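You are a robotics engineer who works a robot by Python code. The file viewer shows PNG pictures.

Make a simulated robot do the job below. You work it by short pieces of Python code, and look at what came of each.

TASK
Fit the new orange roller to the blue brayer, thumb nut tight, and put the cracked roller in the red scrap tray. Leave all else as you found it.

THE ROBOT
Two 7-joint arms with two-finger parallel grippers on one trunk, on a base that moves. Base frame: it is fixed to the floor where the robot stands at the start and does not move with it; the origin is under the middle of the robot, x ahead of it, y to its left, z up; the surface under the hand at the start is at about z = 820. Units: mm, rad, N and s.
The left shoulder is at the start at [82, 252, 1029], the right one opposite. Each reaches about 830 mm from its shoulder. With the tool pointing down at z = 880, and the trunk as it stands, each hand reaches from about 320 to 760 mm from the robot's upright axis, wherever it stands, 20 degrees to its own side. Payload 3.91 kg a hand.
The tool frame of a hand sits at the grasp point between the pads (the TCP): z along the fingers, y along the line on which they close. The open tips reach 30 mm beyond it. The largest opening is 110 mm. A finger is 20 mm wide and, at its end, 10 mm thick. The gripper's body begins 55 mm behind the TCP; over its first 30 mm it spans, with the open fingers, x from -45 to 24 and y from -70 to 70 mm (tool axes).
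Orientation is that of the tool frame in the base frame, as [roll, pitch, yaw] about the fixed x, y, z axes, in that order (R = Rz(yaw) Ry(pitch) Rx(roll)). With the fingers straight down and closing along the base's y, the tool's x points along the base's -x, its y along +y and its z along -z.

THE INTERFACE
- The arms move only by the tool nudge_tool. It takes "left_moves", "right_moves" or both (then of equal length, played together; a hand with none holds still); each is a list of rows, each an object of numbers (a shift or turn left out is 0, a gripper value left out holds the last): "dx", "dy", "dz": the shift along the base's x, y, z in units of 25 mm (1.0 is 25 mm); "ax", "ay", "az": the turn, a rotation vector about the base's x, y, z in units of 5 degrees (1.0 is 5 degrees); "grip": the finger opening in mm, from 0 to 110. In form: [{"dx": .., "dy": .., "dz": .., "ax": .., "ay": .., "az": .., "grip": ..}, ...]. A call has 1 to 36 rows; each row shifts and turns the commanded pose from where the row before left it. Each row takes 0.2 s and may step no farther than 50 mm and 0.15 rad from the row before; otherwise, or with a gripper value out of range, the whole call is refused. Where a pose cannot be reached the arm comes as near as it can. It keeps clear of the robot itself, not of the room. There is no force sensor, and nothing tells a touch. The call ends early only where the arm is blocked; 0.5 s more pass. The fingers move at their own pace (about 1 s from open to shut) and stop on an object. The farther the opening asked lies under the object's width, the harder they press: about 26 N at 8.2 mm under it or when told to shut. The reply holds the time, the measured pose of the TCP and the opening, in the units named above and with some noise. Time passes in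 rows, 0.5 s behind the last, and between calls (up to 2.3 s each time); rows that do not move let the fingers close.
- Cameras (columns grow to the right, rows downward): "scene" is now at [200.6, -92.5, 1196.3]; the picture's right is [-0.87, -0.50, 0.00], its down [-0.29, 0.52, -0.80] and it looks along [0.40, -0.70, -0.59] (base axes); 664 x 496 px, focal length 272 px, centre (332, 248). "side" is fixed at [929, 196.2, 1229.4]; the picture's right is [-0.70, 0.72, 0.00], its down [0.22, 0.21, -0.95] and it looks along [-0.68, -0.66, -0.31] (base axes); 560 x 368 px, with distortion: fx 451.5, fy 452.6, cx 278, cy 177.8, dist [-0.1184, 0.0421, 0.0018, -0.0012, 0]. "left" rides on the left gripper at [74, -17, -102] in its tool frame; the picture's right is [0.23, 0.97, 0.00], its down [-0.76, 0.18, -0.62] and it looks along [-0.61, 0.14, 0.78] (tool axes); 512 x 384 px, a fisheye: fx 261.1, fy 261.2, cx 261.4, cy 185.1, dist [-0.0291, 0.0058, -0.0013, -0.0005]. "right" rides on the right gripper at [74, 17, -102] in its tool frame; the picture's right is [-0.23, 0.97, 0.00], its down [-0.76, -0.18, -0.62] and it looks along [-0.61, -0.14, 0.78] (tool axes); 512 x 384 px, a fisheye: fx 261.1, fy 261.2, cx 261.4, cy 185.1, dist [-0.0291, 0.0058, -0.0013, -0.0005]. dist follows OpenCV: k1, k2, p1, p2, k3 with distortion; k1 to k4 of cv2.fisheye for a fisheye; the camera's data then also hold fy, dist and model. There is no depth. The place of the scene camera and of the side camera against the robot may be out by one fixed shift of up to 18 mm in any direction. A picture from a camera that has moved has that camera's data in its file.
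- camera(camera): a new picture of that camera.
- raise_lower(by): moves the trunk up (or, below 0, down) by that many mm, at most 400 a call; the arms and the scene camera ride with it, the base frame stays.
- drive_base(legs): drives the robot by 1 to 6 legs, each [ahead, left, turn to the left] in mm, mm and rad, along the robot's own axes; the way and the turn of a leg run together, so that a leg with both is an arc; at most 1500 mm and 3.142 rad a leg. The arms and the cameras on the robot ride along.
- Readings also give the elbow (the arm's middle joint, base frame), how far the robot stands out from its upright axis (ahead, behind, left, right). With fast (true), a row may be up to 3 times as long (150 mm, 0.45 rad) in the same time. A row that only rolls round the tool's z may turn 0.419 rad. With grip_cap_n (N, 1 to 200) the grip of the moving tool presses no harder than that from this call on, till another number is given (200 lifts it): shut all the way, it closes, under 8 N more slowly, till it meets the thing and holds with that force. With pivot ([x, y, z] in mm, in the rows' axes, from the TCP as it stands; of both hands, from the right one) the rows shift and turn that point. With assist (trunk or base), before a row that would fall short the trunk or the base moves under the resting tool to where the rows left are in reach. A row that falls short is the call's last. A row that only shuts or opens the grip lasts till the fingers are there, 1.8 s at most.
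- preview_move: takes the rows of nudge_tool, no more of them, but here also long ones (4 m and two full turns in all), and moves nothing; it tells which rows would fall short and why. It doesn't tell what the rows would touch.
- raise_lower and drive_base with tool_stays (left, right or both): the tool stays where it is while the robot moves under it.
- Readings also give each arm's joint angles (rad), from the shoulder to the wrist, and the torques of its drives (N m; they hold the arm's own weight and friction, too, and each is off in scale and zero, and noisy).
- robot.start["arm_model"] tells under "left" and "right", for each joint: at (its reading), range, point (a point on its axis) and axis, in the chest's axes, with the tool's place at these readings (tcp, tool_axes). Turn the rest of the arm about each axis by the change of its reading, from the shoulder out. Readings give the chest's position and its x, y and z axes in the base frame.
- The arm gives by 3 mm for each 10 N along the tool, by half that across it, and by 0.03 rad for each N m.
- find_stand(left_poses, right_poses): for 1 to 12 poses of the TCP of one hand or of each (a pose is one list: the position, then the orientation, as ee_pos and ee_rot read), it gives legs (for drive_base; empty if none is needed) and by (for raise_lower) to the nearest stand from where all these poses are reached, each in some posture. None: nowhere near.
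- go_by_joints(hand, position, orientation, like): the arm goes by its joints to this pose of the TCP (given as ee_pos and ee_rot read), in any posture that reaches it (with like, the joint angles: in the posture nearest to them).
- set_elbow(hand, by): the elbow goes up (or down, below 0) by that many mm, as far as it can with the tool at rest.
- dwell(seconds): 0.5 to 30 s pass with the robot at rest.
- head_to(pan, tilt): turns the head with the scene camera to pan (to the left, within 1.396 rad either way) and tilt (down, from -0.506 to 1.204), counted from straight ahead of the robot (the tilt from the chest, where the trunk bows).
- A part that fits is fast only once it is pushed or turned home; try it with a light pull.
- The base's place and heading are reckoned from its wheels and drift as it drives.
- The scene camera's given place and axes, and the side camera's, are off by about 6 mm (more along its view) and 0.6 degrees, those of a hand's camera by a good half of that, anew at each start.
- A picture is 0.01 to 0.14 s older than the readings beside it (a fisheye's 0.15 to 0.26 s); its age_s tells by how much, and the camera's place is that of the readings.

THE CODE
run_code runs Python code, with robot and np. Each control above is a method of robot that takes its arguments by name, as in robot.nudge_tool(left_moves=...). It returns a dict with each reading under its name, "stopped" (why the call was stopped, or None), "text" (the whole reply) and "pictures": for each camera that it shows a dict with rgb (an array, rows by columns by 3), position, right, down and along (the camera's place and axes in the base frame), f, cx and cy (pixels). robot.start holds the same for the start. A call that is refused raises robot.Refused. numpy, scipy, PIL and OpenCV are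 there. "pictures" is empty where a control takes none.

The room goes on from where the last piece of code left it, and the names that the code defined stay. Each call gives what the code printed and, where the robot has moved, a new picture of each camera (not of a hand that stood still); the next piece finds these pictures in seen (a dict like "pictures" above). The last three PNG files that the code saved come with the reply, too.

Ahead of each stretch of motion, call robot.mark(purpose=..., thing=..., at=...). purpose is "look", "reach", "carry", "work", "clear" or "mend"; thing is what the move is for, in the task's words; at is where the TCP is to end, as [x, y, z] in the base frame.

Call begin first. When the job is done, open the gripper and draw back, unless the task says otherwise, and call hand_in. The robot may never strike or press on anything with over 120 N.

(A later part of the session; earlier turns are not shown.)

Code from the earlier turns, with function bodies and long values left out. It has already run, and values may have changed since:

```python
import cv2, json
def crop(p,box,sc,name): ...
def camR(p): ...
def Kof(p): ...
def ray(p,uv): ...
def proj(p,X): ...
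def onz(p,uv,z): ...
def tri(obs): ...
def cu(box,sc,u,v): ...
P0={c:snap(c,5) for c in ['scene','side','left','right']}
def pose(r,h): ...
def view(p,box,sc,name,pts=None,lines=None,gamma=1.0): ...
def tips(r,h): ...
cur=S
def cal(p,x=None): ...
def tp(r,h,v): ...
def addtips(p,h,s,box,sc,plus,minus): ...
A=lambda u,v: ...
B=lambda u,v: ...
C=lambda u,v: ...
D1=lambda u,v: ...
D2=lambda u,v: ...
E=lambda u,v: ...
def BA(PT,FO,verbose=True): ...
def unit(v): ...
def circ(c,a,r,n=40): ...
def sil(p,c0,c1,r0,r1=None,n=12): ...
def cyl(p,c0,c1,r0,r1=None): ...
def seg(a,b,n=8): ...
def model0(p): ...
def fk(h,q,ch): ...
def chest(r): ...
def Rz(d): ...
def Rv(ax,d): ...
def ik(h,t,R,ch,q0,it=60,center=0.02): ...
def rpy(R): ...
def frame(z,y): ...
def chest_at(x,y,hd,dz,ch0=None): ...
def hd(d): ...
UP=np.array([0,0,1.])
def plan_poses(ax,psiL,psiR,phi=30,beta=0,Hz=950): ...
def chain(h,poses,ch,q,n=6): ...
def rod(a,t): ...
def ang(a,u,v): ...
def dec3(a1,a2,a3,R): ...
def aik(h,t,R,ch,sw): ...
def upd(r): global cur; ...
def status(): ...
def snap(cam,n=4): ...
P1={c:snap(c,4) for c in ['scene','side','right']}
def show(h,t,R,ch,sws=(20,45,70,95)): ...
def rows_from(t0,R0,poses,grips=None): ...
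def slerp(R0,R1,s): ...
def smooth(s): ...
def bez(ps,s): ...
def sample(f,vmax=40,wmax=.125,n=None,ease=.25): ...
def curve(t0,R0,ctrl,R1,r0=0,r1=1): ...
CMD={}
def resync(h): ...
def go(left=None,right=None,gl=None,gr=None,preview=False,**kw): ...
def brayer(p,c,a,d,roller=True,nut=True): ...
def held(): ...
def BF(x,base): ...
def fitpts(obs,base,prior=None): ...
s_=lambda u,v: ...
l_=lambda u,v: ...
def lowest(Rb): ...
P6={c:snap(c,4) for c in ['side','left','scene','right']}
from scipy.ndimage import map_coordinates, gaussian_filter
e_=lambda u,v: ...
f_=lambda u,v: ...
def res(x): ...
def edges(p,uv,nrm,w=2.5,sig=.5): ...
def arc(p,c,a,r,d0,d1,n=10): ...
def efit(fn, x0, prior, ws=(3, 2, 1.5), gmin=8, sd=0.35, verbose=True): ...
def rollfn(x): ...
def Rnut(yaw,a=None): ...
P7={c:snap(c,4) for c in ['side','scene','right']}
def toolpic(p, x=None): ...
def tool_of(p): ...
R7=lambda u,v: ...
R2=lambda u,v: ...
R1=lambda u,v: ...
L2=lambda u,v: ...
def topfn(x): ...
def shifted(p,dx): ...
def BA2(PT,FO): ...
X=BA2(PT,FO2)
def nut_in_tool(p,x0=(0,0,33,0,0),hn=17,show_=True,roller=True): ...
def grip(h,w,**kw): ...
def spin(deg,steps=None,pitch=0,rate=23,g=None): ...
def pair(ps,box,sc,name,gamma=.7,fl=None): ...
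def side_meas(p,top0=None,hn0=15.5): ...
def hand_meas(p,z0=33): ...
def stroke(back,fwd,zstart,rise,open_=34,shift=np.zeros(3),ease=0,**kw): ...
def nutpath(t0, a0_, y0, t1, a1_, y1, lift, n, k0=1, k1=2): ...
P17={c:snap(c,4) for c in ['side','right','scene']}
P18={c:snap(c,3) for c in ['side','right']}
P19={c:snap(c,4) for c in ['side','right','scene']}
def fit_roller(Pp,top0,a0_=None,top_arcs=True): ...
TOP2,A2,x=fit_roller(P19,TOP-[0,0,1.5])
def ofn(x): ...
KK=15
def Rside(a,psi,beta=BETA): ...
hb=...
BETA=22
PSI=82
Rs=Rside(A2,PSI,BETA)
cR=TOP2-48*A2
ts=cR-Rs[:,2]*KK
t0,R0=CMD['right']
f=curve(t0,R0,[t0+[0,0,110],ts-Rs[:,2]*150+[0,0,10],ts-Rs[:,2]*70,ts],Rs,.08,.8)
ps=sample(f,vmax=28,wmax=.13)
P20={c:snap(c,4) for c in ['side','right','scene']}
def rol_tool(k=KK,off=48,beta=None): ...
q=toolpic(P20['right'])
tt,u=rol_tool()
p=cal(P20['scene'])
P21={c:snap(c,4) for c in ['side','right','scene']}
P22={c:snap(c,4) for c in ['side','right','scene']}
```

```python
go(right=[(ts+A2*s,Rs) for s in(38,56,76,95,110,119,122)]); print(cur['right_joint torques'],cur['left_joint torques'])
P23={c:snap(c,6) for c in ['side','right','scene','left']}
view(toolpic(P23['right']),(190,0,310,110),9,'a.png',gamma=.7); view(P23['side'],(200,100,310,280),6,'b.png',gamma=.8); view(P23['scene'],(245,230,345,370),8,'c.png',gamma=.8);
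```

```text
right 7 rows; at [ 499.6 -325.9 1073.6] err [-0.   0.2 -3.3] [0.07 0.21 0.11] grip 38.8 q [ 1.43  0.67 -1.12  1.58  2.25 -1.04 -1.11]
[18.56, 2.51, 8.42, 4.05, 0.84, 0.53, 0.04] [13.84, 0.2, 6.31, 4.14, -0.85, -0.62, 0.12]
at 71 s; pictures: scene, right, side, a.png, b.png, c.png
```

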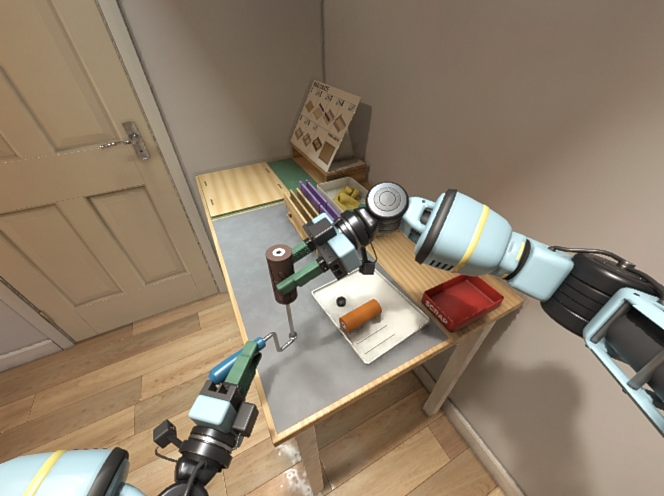

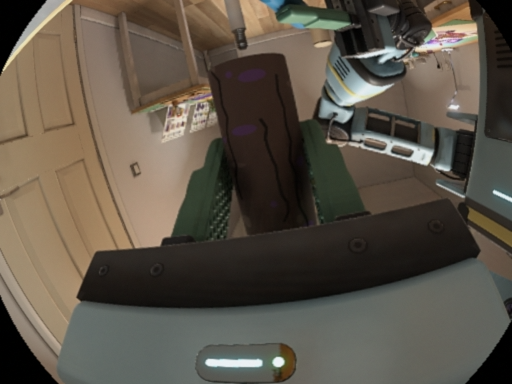

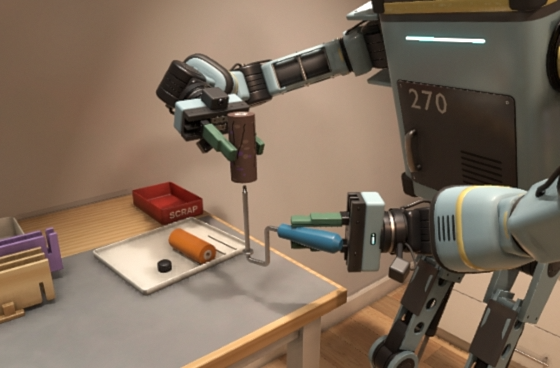

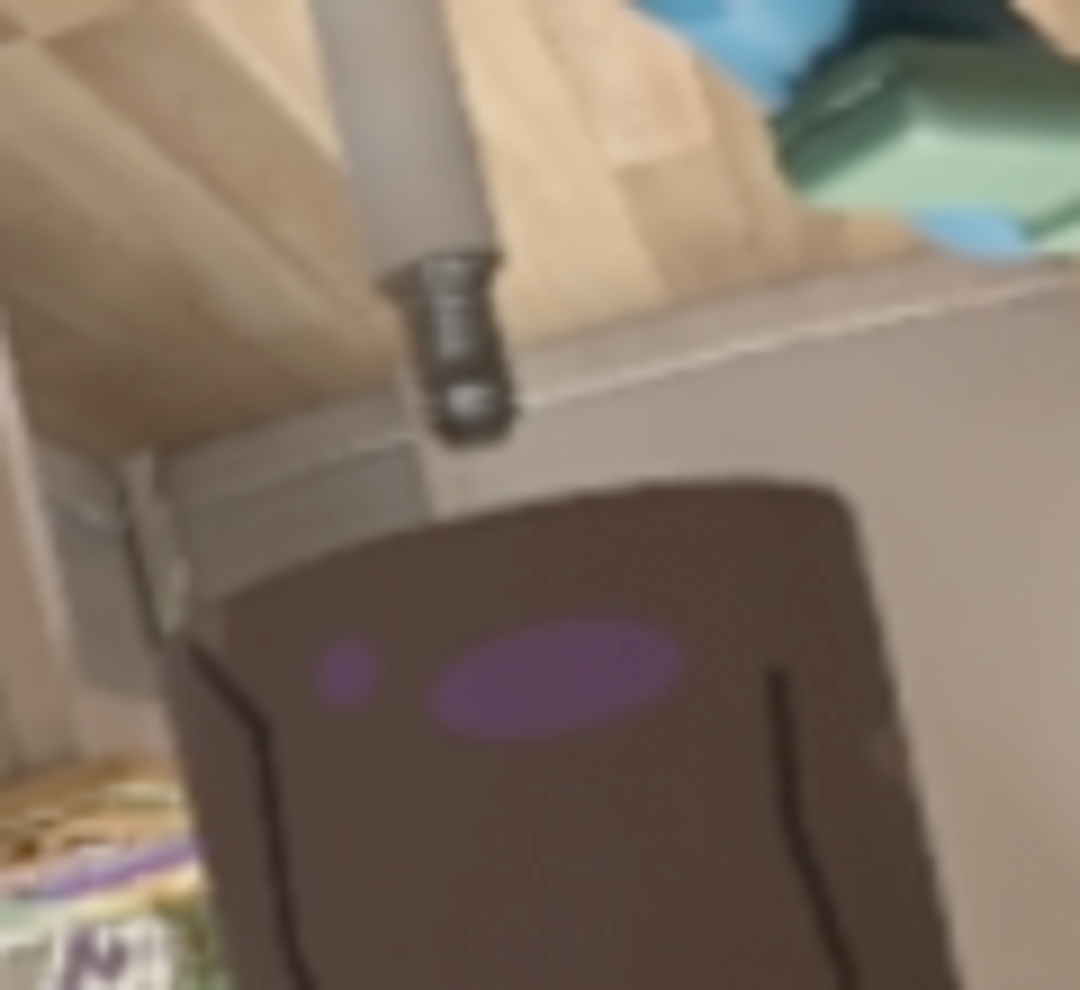

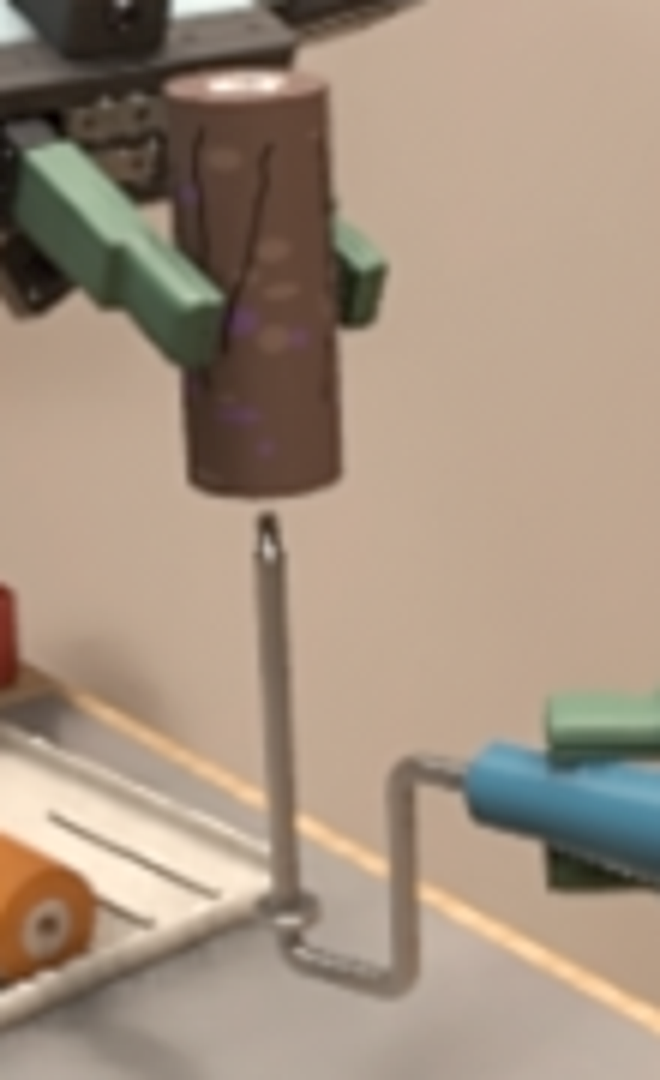

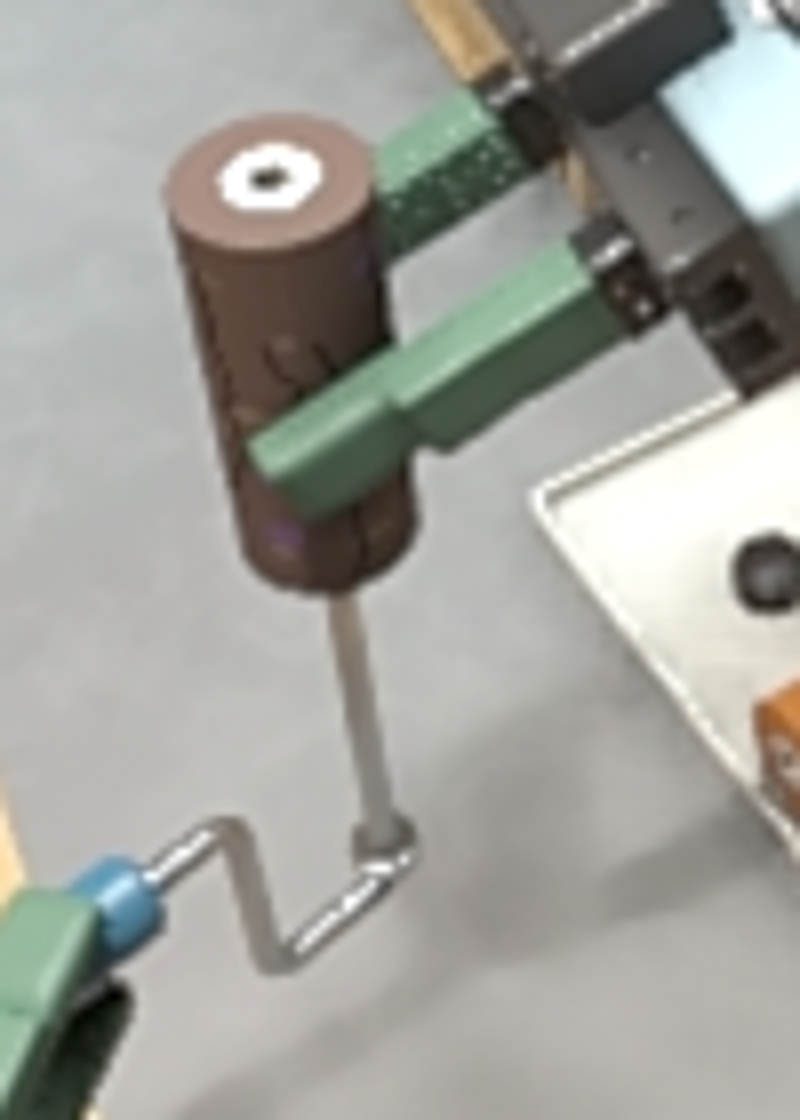

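```python
def fit_axle(Pp,tip0,a0_,hide=38):
    pS=cal(Pp['side']); pC=cal(Pp['scene'])
    def fn(x):
        a=unit([x[2],x[3],1]); t=np.r_[x[:2],tip0[2]]
        return [(pS,L) for L in sil(pS,t-15*a,t-100*a,x[4],n=24)]+[(pC,L) for L in sil(pC,t-hide*a,t-98*a,x[5],n=20)]
    x=efit(fn,np.r_[tip0[:2],a0_[:2],3.5,3.5],lambda x:[],ws=(1.6,1.3,1.2),gmin=4); return np.r_[x[:2],tip0[2]],unit([x[2],x[3],1]),x[4:]
def fit_held(Pp,bot0,a0_):
    pS=cal(Pp['side']); pC=cal(Pp['scene'])
    def fn(x):
        b=x[:3]; a=unit([x[3],x[4],1]); t=b+x[7]*a; out=[]
        out+=[(pS,L) for L in sil(pS,b+2*a,b+27*a,x[5],n=10)]+[(pS,arc(pS,b,a,x[5],-70,70))]+[(pS,arc(pS,t,a,x[5],-60,60))]+[(pS,L) for L in sil(pS,b+85*a,b+97*a,x[5],n=4)]
        out+=[(pC,L) for L in sil(pC,b+1*a,b+14*a,x[6],n=5)]+[(pC,arc(pC,b,a,x[6],18,85,7)),(pC,arc(pC,b,a,x[6],-85,-18,7)),(pC,circ(t,a,x[6],24))]
        return out
    x=efit(fn,np.r_[bot0,a0_[:2],19.8,19.6,99.5],lambda x:[(x[7]-99.5)/1],gmin=6); return x[:3],unit([x[3],x[4],1]),x[5:]
tipz=tri([(cal(P23['side']),cu((200,100),6,267,512)),(cal(P23['right']),cu((190,0),9,475,440))]); print(tipz)
TIP,AXD,rr=fit_axle(P23,np.array([500.3,-311.6,tipz[0][2]]),A2); print(TIP,AXD,rr)
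b,a,rr=fit_held(P23,TOP2+A2*19,A2); print(b,a,rr,'miss',(b+a*(TIP[2]-b[2])/a[2]-TIP))
t,R=pose(cur,'right'); print('in tool',R.T@(b-t),R.T@a,rol_tool())
us=unit(X['sc1']+X['sc2']-X['sc3']-X['sc4']); us=unit(us*[1,1,0]); SC=(X['sc1']+X['sc2']+X['sc3']+X['sc4'])/4; SC[2]=843.5
def Rtray(u): 
    b=np.radians(BETA); return frame(-np.sin(b)*u-np.cos(b)*UP,np.cross(UP,u))
Rt=Rtray(us); tsc=SC-Rt[:,2]*KK; t0,R0=CMD['right']
f=curve(t0,R0,[t0+[0,-15,45],t0+[-40,-200,20],tsc+[0,10,150],tsc+[0,0,70],tsc],Rt,.06,.72)
ps=sample(f,vmax=38,wmax=.13)
for t,R in ps: print(t.round(0),R[:,2].round(2),'ends',(t+R@rol_tool(off=50)[0]).round(0),(t+R@rol_tool(off=-50)[0]).round(0),'low',(hb@R.T+t)[:,2].min().round(0))
go(right=ps,preview=True)
```

```text
(array([ 501.008, -307.448, 1012.128]), [2.0, 2.0])
24:-0.00/0.15 24:0.00/0.10 20:0.00/0.12 20:-0.00/0.09
sd [0.37  0.353 0.006 0.005 0.085 0.111]
[ 499.572 -311.211 1012.128] [ 0.02  -0.009  1.   ] [3.76  3.756]
10:0.07/0.09 10:0.10/0.10 10:0.13/0.11 10:-0.08/0.63 4:-0.07/0.08 3:0.16/0.48 5:0.01/0.05 5:0.11/0.05 7:-0.18/0.16 7:-0.21/0.09 24:0.19/0.30
sd [0.181 0.147 0.204 0.003 0.003 0.117 0.116 0.311]
[ 499.805 -311.65  1019.886] [ 0.017 -0.01   1.   ] [19.933 19.545 99.962] miss [ 0.099 -0.362  0.   ]
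in tool [44.897  0.291 32.748] [-0.928  0.009 -0.371] (array([-44.505,   0.   ,  -2.981]), array([-0.927,  0.   , -0.375]))
[ 498. -337. 1088.] [ 0.12  0.92 -0.37] ends [ 501. -324. 1133.] [ 499. -323. 1033.] low 1027.0
[ 495. -355. 1094.] [ 0.11  0.87 -0.48] ends [ 498. -336. 1136.] [ 494. -347. 1037.] low 1047.0
[ 489. -378. 1095.] [ 0.1   0.8  -0.59] ends [ 493. -354. 1135.] [ 488. -378. 1038.] low 1064.0
[ 483. -405. 1094.] [ 0.09  0.73 -0.68] ends [ 487. -377. 1130.] [ 481. -412. 1037.] low 1066.0
[ 475. -436. 1089.] [ 0.08  0.64 -0.77] ends [ 479. -403. 1122.] [ 472. -450. 1034.] low 1060.0
[ 466. -469. 1082.] [ 0.06  0.54 -0.84] ends [ 471. -433. 1110.] [ 463. -490. 1029.] low 1051.0
[ 456. -502. 1072.] [ 0.05  0.43 -0.9 ] ends [ 461. -463. 1096.] [ 453. -529. 1022.] low 1041.0
[ 447. -535. 1060.] [ 0.04  0.32 -0.95] ends [ 452. -493. 1079.] [ 443. -568. 1013.] low 1029.0
[ 437. -567. 1047.] [ 0.02  0.21 -0.98] ends [ 442. -523. 1060.] [ 433. -605. 1004.] low 1015.0
[ 428. -597. 1031.] [ 0.01  0.09 -1.  ] ends [ 433. -552. 1039.] [ 423. -640.  993.] low 1000.0
[ 419. -625. 1014.] [-0.   -0.04 -1.  ] ends [ 424. -579. 1016.] [ 414. -672.  982.] low 984.0
[ 411. -649.  996.] [-0.02 -0.16 -0.99] ends [ 416. -603.  992.] [ 406. -700.  970.] low 965.0
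[ 405. -670.  977.] [-0.03 -0.28 -0.96] ends [ 409. -625.  968.] [ 399. -724.  958.] low 945.0
[ 399. -688.  956.] [-0.04 -0.37 -0.93] ends [ 403. -644.  942.] [ 394. -743.  942.] low 925.0
[ 393. -706.  926.] [-0.04 -0.37 -0.93] ends [ 397. -662.  912.] [ 388. -761.  912.] low 894.0
[ 390. -716.  891.] [-0.04 -0.37 -0.93] ends [ 394. -672.  878.] [ 385. -771.  878.] low 860.0
[ 390. -718.  868.] [-0.04 -0.37 -0.93] ends [ 394. -674.  854.] [ 384. -773.  854.] low 837.0
[ 390. -718.  857.] [-0.04 -0.37 -0.93] ends [ 394. -674.  844.] [ 384. -774.  844.] low 826.0
every row is in reach
at 71 s; pictures: scene, side
```

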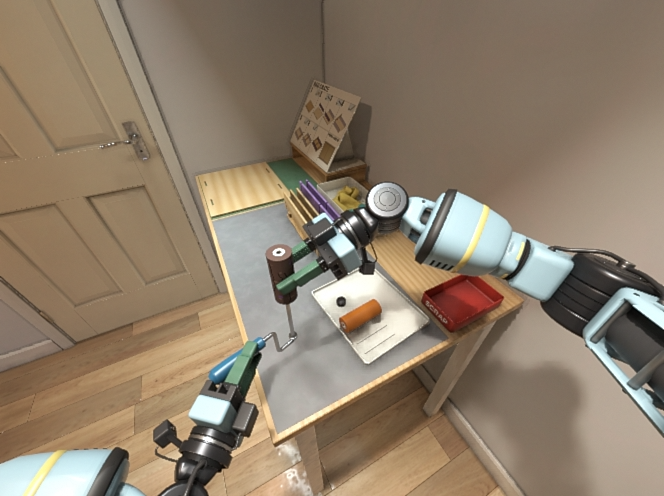

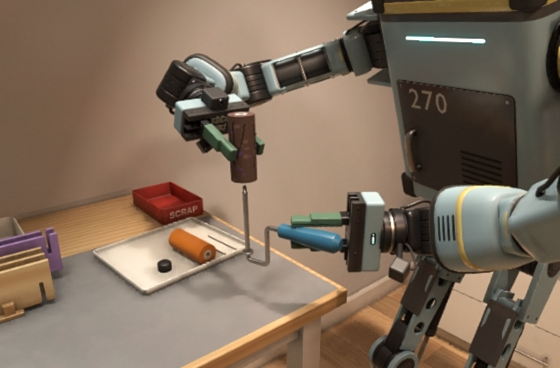

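```python
robot.mark(purpose='carry',thing='cracked roller',at=tsc.tolist())
go(right=ps); print(cur['right_joint torques'])
P24={c:snap(c,4) for c in ['side','right','scene']}
t,R=pose(cur,'right'); e1=t+R@rol_tool(off=51.7)[0]; e2=t+R@rol_tool(off=-48.3)[0]
p=cal(P24['side']); view(p,(110,140,230,240),9,'a.png',lines=cyl(p,e1,e2,19.9),gamma=.7)
p=cal(P24['scene']); view(p,(400,230,530,340),9,'b.png',lines=cyl(p,e1,e2,19.9),gamma=.7);
```

```text
right 18 rows; at [ 389.1 -718.4  859. ] err [-0.4 -0.2  1.6] [ 0.14 -0.37  0.11] grip 38.8 q [ 1.55  1.01 -1.67  1.5   1.05 -1.34 -1.11]
[14.45, 3.88, 6.3, 2.11, -0.27, 0.0, 0.05]
at 75 s; pictures: scene, right, side, a.png, b.png
```

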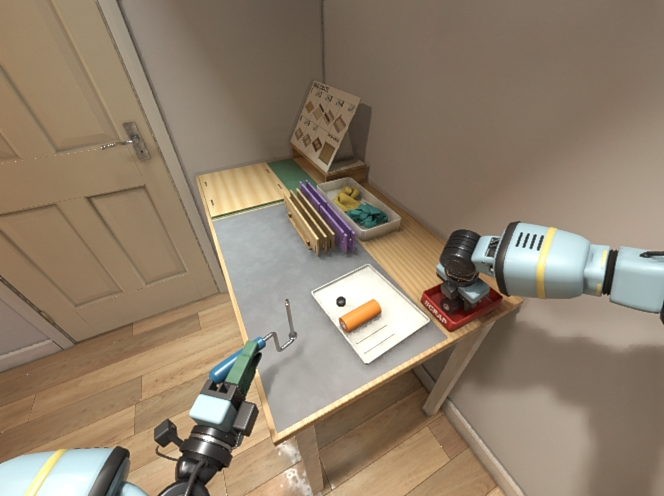

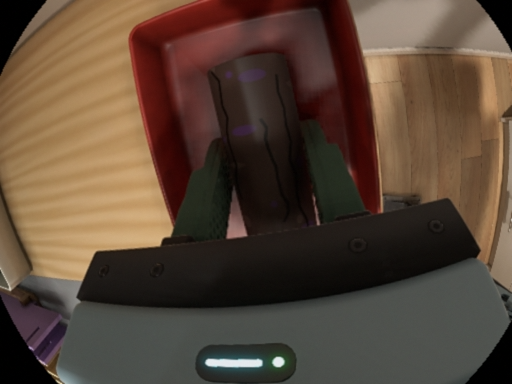

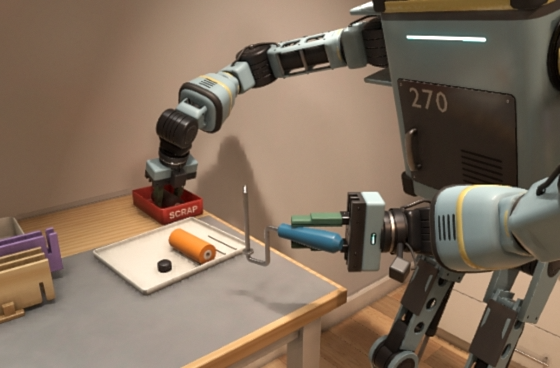

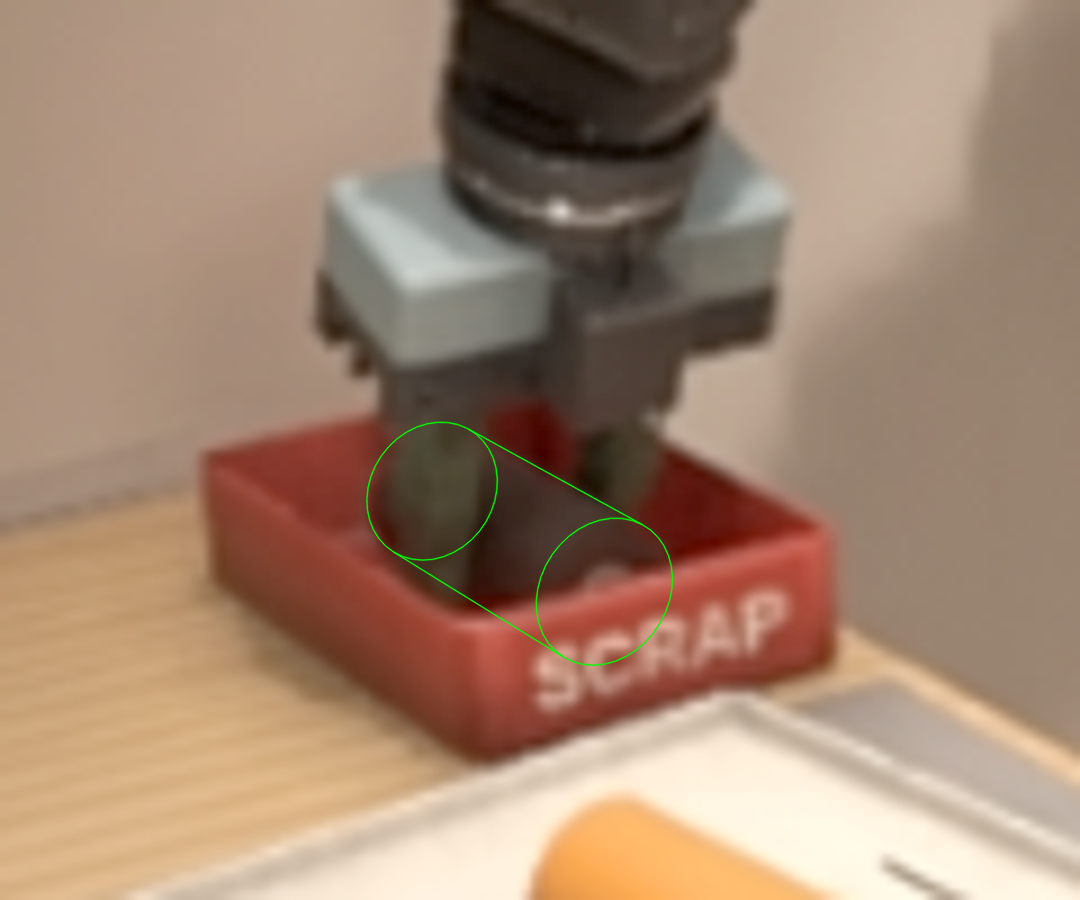

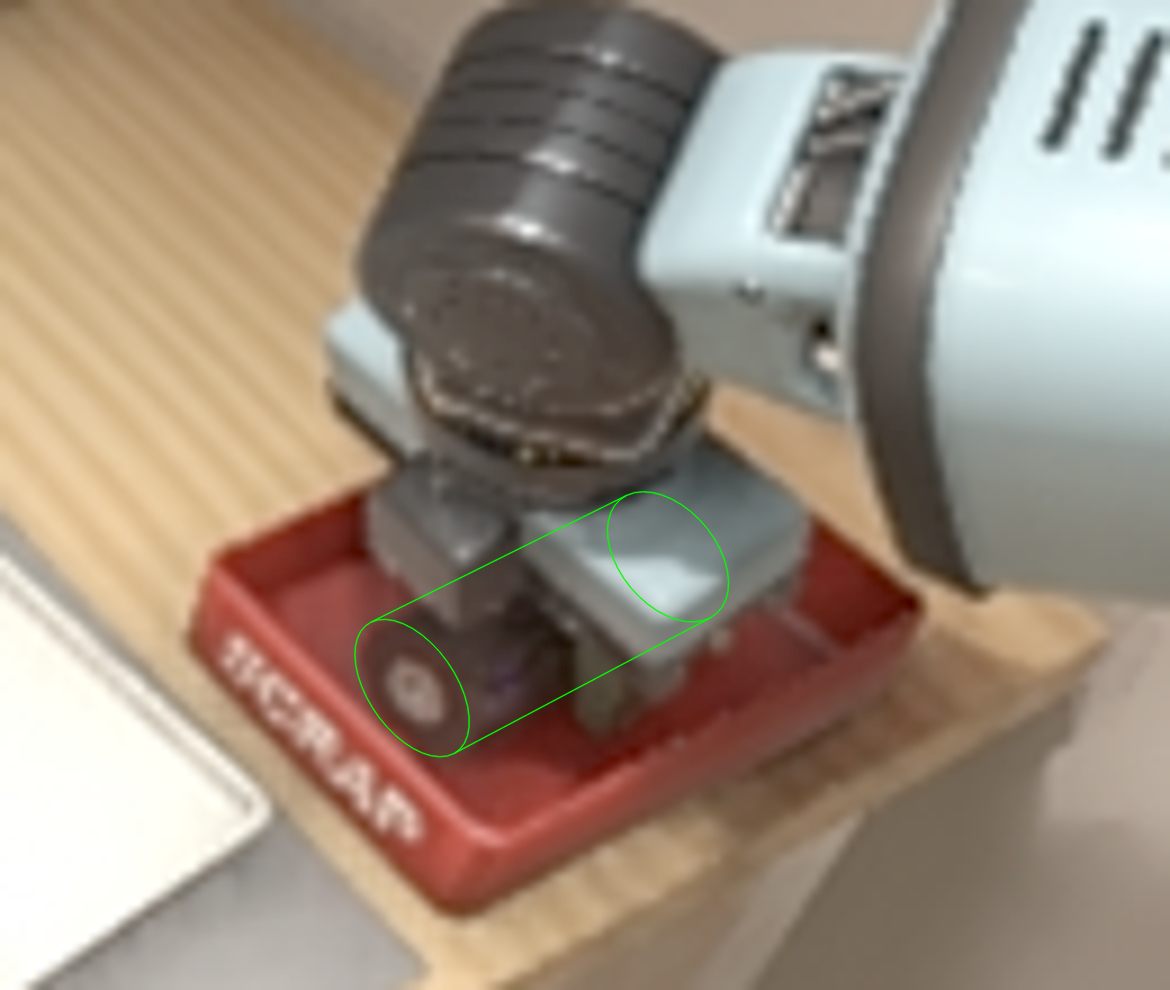

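```python
t0,R0=CMD['right']
go(right=[(t0-[0,0,2.5],R0)]); print(cur['right_joint torques'])
robot.mark(purpose='clear',thing='cracked roller',at=CMD['right'][0].tolist())
grip('right',52)
P25={c:snap(c,4) for c in ['side','right','scene']}
pl=[cal(P25['side']),cal(P25['scene']),cal(P7['right']),cal(P1['right']),cal(P19['right']),cal(P0['right'])]
def ofn(x):
    e=x[:3]; a=unit([x[3],1,x[4]]); out=[]
    for i,p in enumerate(pl):
        Ls=sil(p,e-8*a,e-92*a,x[6],n=12)
        out+=[(p,L) for L in Ls]
    for p in pl[:3]: out.append((p,arc(p,e-x[5]*a,a,x[6],-70,70)))
    out.append((pl[0],arc(pl[0],e,a,x[6],-50,50))); out.append((pl[1],arc(pl[1],e,a,x[6],-50,50)))
    out.append((pl[4],arc(pl[4],e,a,x[6],-50,50)))
    return out
xo=efit(ofn,np.r_[X['ohole'],-.012,0,100,19.9],lambda x:[x[4]/.003,(x[5]-100)/.5,(x[6]-19.9)/.2],ws=(2.5,2,1.5)); print(xo)
OE=xo[:3]; OA=unit([xo[3],1,0]); OC=OE-OA*50
p=pl[4]; view(p,(100,0,450,200),3,'a.png',lines=cyl(p,OE,OE-100*OA,19.9))
pair([toolpic(P24['right']),toolpic(P25['right'])],(160,0,360,250),3,'b.png',gamma=.6)
p=pl[0]; view(p,(150,215,240,275),10,'c.png',lines=cyl(p,OE,OE-100*OA,19.9));
```

```text
right 1 rows; at [ 389.1 -718.4  858.9] err [-0.4 -0.2  4. ] [ 0.14 -0.37  0.11] grip 38.8 q [ 1.55  1.01 -1.67  1.5   1.05 -1.34 -1.12]
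[11.34, 2.15, 5.03, 1.44, -0.05, 0.63, 0.06]
right grip 51.6 [391.5, -717.9, 855.9]
12:-0.43/0.27 0:0.00/0.00 11:-0.02/0.19 12:-0.01/0.09 12:0.16/0.13 0:0.00/0.00 11:-0.12/0.20 12:0.19/0.25 0:0.00/0.00 12:-0.08/0.14 2:0.65/0.08 12:0.79/0.46 10:0.04/0.51 10:0.08/0.33 10:-0.29/0.58 9:0.42/0.22 10:0.64/0.11 7:-0.33/0.59
sd [0.134 0.155 0.305 0.002 0.005 0.372 0.071]
[ 488.151 -428.738  841.827   -0.006    0.016  100.923   21.373]
at 76 s; pictures: scene, right, side, a.png, b.png, c.png
```

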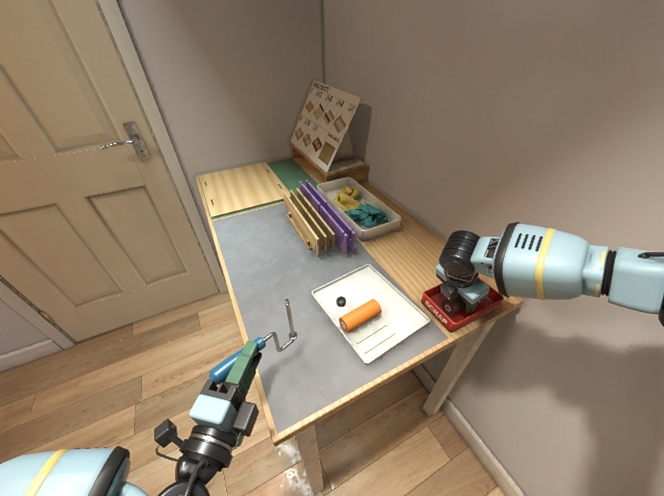

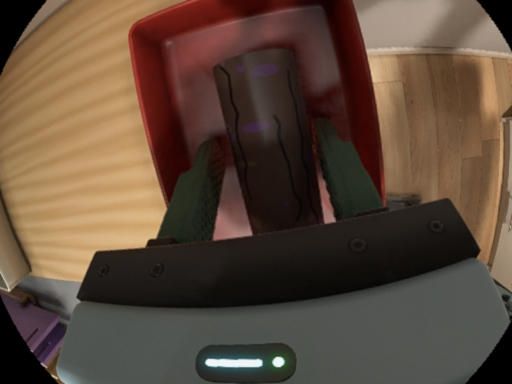

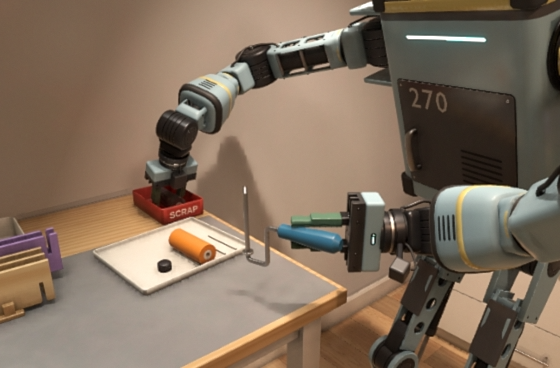

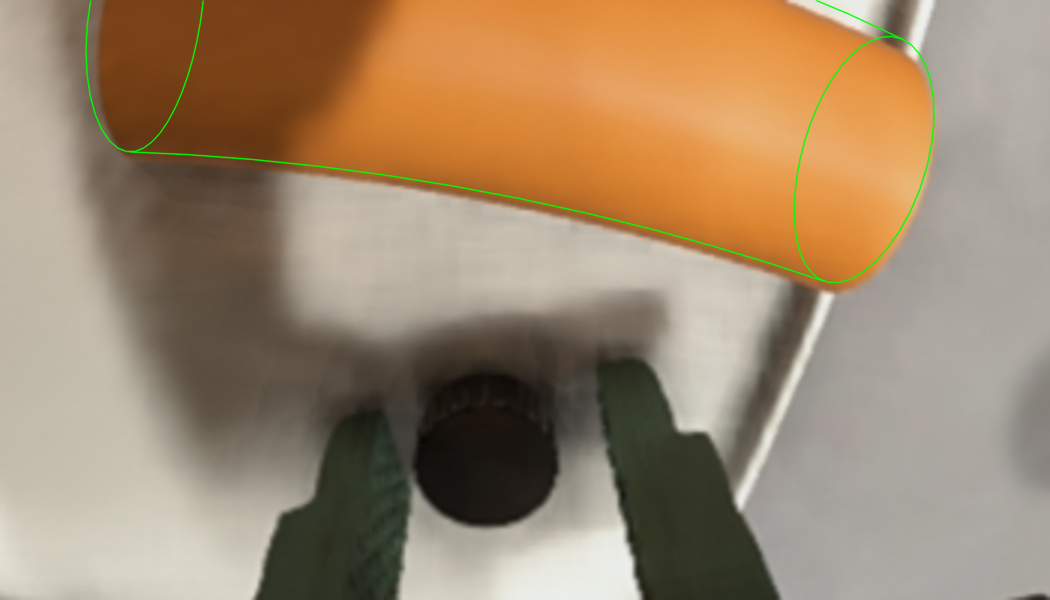

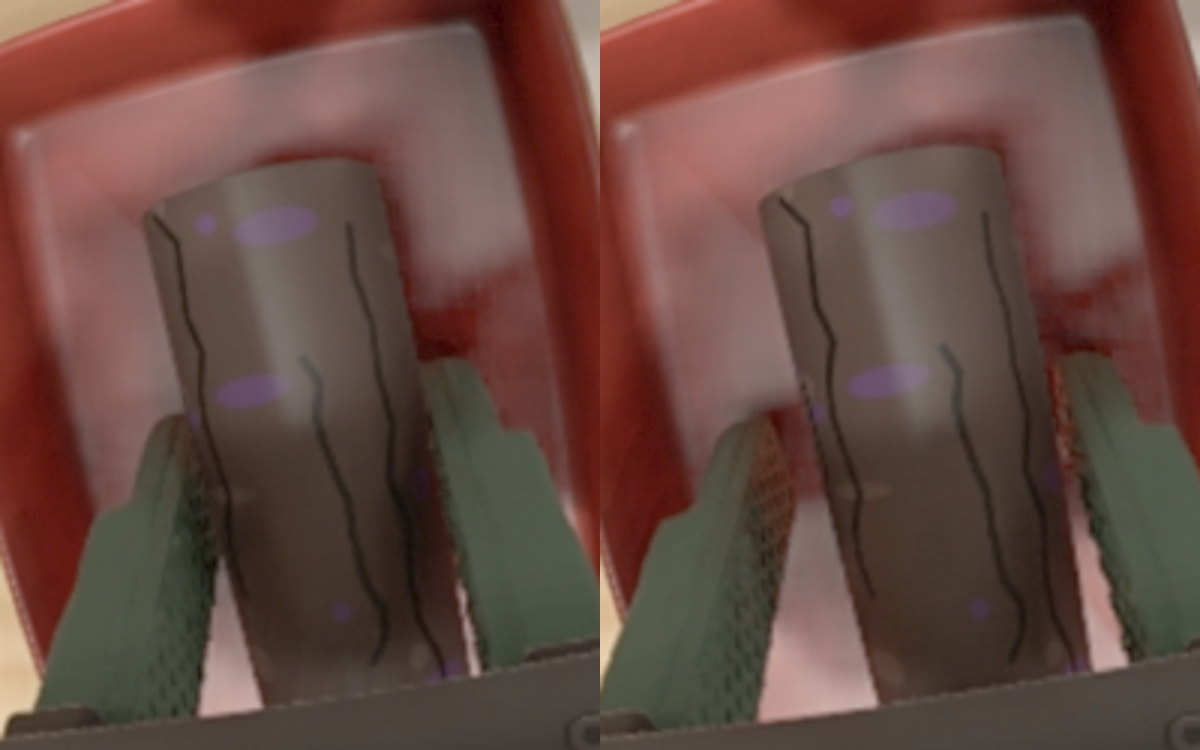

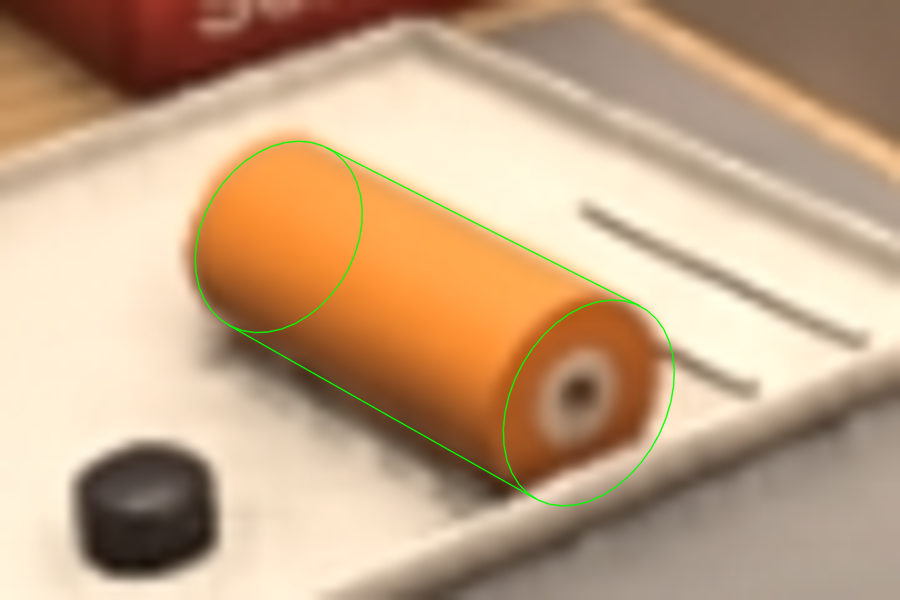

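```python
def shift_of(p1,p2,box):
    a=cv2.cvtColor(p1['rgb'],cv2.COLOR_RGB2GRAY).astype(np.float32); b=cv2.cvtColor(p2['rgb'],cv2.COLOR_RGB2GRAY).astype(np.float32)
    T=a[box[1]:box[3],box[0]:box[2]]; W=np.array([[1,0,box[0]],[0,1,box[1]]],np.float32)
    try: cc,W=cv2.findTransformECC(T,b,W,cv2.MOTION_TRANSLATION,(3,100,1e-6),None,1); return (W[:,2]-box[:2]).round(2)
    except Exception as e: return None
for n,P_ in [('P6',P6),('P17',P17),('P18',P18),('P19',P19),('P23',P23),('P25',P25)]:
    print(n,'tray corner',shift_of(P0['side'],P_['side'],(135,280,160,300)),'hub',shift_of(P0['side'],P_['side'],(200,246,216,260)),'table corner',shift_of(P0['side'],P_['side'],(335,285,352,305)),'scrap',shift_of(P0['side'],P_['side'],(190,203,206,217)))
def edges(p,uv,nrm,w=2.5,sig=.5):
    key=(sig,MODE[0])
    if p.get('sg')!=key:
        im=p['rgb'].astype(float)
        ch=[im[...,k] for k in range(3)] if MODE[0]=='rgb' else [1.73*(im@[.299,.587,.114])]
        p['sm']=[gaussian_filter(c,sig) for c in ch]; p['sg']=key
    s=np.arange(-w-.5,w+.51,.125); tan=nrm[:,::-1]*[1,-1]; V=0
    for k in(-.7,0,.7):
        q=uv[:,None,:]+s[None,:,None]*nrm[:,None,:]+k*tan[:,None,:]
        V=V+np.stack([map_coordinates(c,[q[...,1],q[...,0]],order=3,mode='nearest') for c in p['sm']],-1)/3
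    G=np.linalg.norm(V[:,8:]-V[:,:-8],axis=-1); ss=s[4:-4]; i=G.argmax(1)
    ok=(i>0)&(i<len(ss)-1)&(uv[:,0]>2)&(uv[:,1]>2)&(uv[:,0]<p['rgb'].shape[1]-3)&(uv[:,1]<p['rgb'].shape[0]-3)
    return uv+ss[i][:,None]*nrm,G.max(1)*ok
MODE=['y']
pl=[cal(P25['side']),cal(P25['scene']),cal(P19['right'])]
def ofn(x):
    e=x[:3]; a=unit([x[3],1,x[4]]); out=[]
    for i,p in enumerate(pl): out+=[(p,L) for L in sil(p,e-8*a,e-92*a,x[6],n=12)]
    for p in pl: out.append((p,arc(p,e-x[5]*a,a,x[6],-60,60)))
    for p in pl[:2]: out.append((p,circ(e,a,x[7],16)))
    out.append((pl[2],arc(pl[2],e,a,x[6],-50,50)))
    return out
xo=efit(ofn,np.r_[489.5,-430.5,843.5,-.012,0,100,19.9,8.5],lambda x:[x[4]/.002,(x[5]-100)/.5,(x[6]-19.9)/.2],ws=(2.5,2,1.5)); print(xo)
OE=xo[:3]; OA=unit([xo[3],1,0]); OC=OE-OA*50
p=pl[2]; view(p,(100,0,450,200),3,'a.png',lines=cyl(p,OE,OE-100*OA,19.9))
p=pl[0]; view(p,(150,215,240,275),10,'c.png',lines=cyl(p,OE,OE-100*OA,19.9));
p=pl[1]; view(p,(320,285,400,345),10,'b.png',lines=cyl(p,OE,OE-100*OA,19.9));
```

```text
P6 tray corner [0.04 0.03] hub [-0.03  0.08] table corner [-0.19 -0.48] scrap [-0.15 -0.17]
P17 tray corner [0.06 0.11] hub [-0.09  0.01] table corner [-0.22 -0.55] scrap [0.17 0.4 ]
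P18 tray corner [0.07 0.13] hub [-0.04  0.16] table corner [-0.21 -0.52] scrap [0.54 0.77]
P19 tray corner [-1.44 -0.02] hub [-1.14  0.26] table corner [-0.17 -0.49] scrap [0.59 0.69]
P23 tray corner [-1.5  -0.06] hub [-1.28  0.34] table corner [-0.18 -0.52] scrap [-0.24 -0.01]
P25 tray corner [-1.46 -0.07] hub [-1.17  0.22] table corner [-0.17 -0.52] scrap [ 0.08 -0.31]
12:0.13/0.12 7:-0.97/0.21 12:-0.04/0.22 12:-0.10/0.10 0:0.00/0.00 10:0.09/0.16 10:-0.14/0.48 10:-0.08/0.27 2:0.29/0.20 14:-0.16/0.80 11:0.31/0.62 6:0.02/0.34
sd [0.155 0.137 0.225 0.003 0.003 0.3   0.118 0.316]
[ 488.717 -427.762  839.962   -0.002   -0.002  103.069   21.28     9.915]
at 76 s; pictures: a.png, c.png, b.png
```

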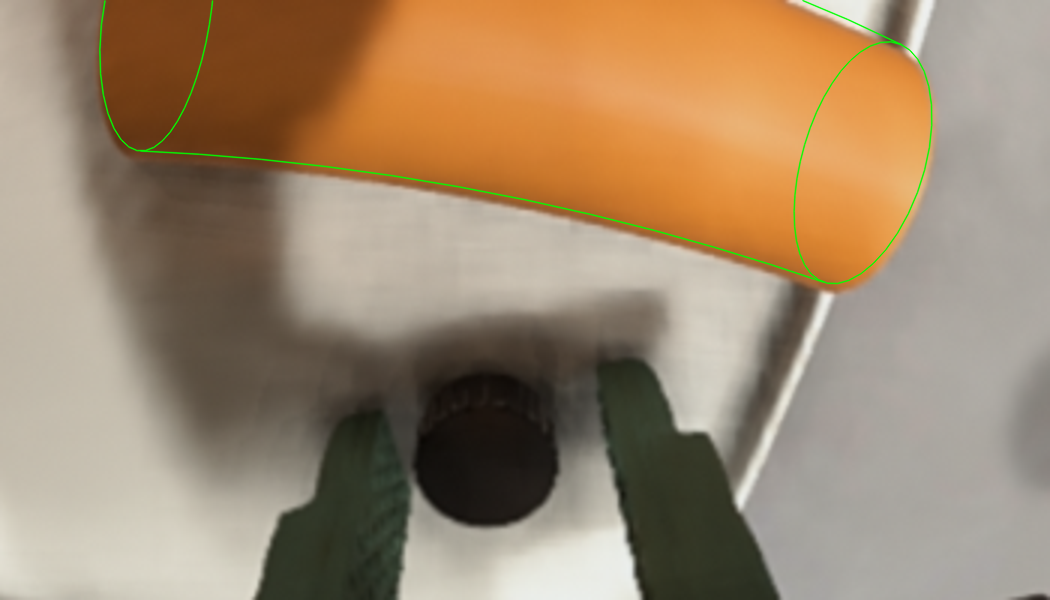

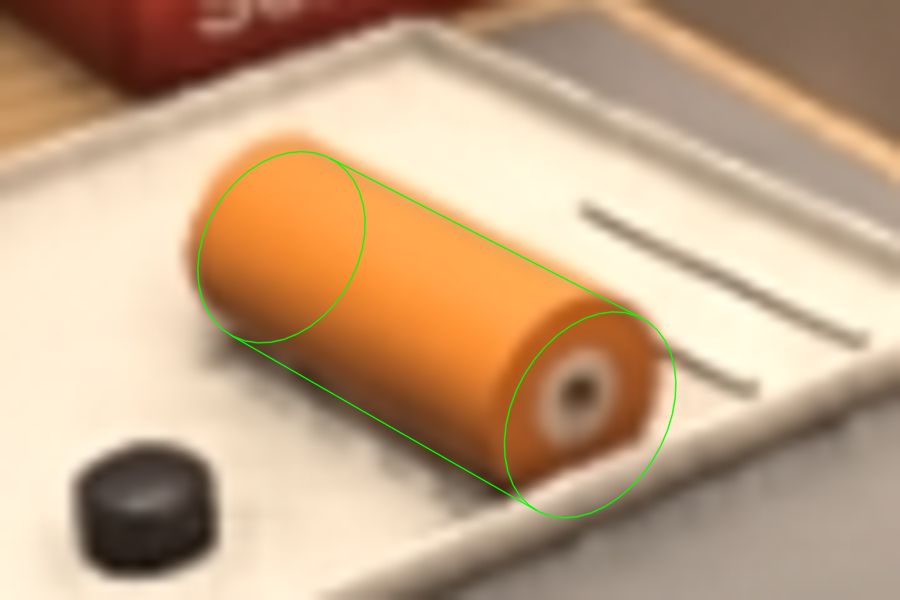

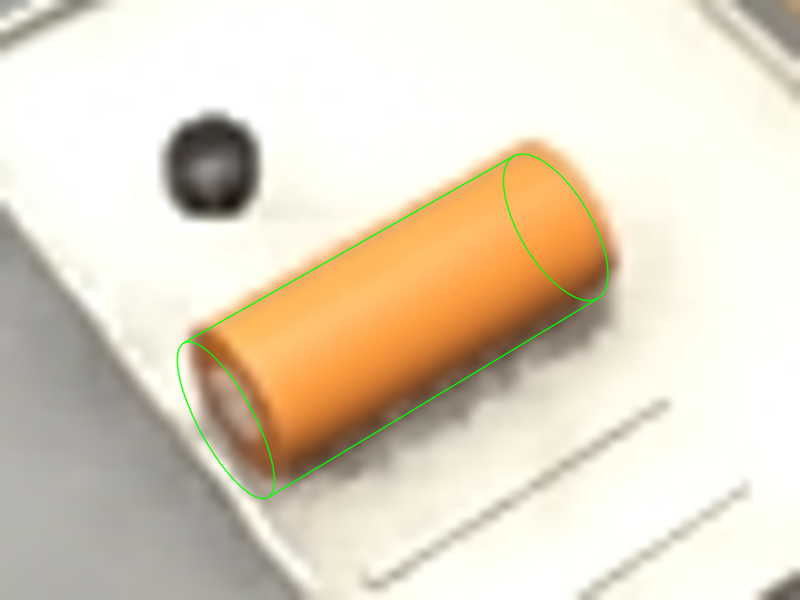

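```python
OE=np.array([488.9,-431.3,843.8]); OA=unit([-.008,1,0]); OC=OE-OA*50
Ro=Rtray(OA); to=OC-Ro[:,2]*KK+[0,0,.5]
t0,R0=CMD['right']
f=curve(t0,R0,[t0+[0,0,125],t0+[0,0,125],to+[0,-10,110],to+[0,0,85],to],Ro,.25,.7)
ps=sample(f,vmax=36)
for t,R in ps: print(t.round(0),end=' ')
robot.mark(purpose='reach',thing='new orange roller',at=to.tolist())
go(right=ps,gr=[None]*4+[55]*(len(ps)-4)); print(cur['right_joint torques'])
P26={c:snap(c,4) for c in ['side','right','scene']}
tt,u=rol_tool(off=50)
pair([toolpic(P26['right']),toolpic(P20['right'])],(160,0,370,250),3,'a.png',fl=lambda q:cyl(q,tt,tt-100*u,19.9))
p=cal(P26['side']); view(p,(140,130,280,290),6,'b.png',lines=cyl(p,OE,OE-100*OA,19.9)+tips(cur,'right'));
```

```text
[ 390. -718.  872.] [ 390. -716.  907.] [ 396. -704.  939.] [ 407. -677.  957.] [ 421. -645.  963.] [ 434. -613.  964.] [ 447. -581.  960.] [ 461. -549.  954.] [ 473. -518.  942.] [ 484. -492.  922.] [ 489. -478.  891.] [ 489. -476.  869.] [ 489. -476.  858.] right 13 rows; at [ 487.5 -474.5  856.3] err [-1.8  1.2 -1.9] [ 0.23 -0.19  0.07] grip 54.8 q [ 1.58  0.48 -1.68  1.46  1.05 -1.57 -0.79]
[18.74, 1.43, 6.73, 2.7, -0.39, -0.17, 0.05]
at 79 s; pictures: scene, right, side, a.png, b.png
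```

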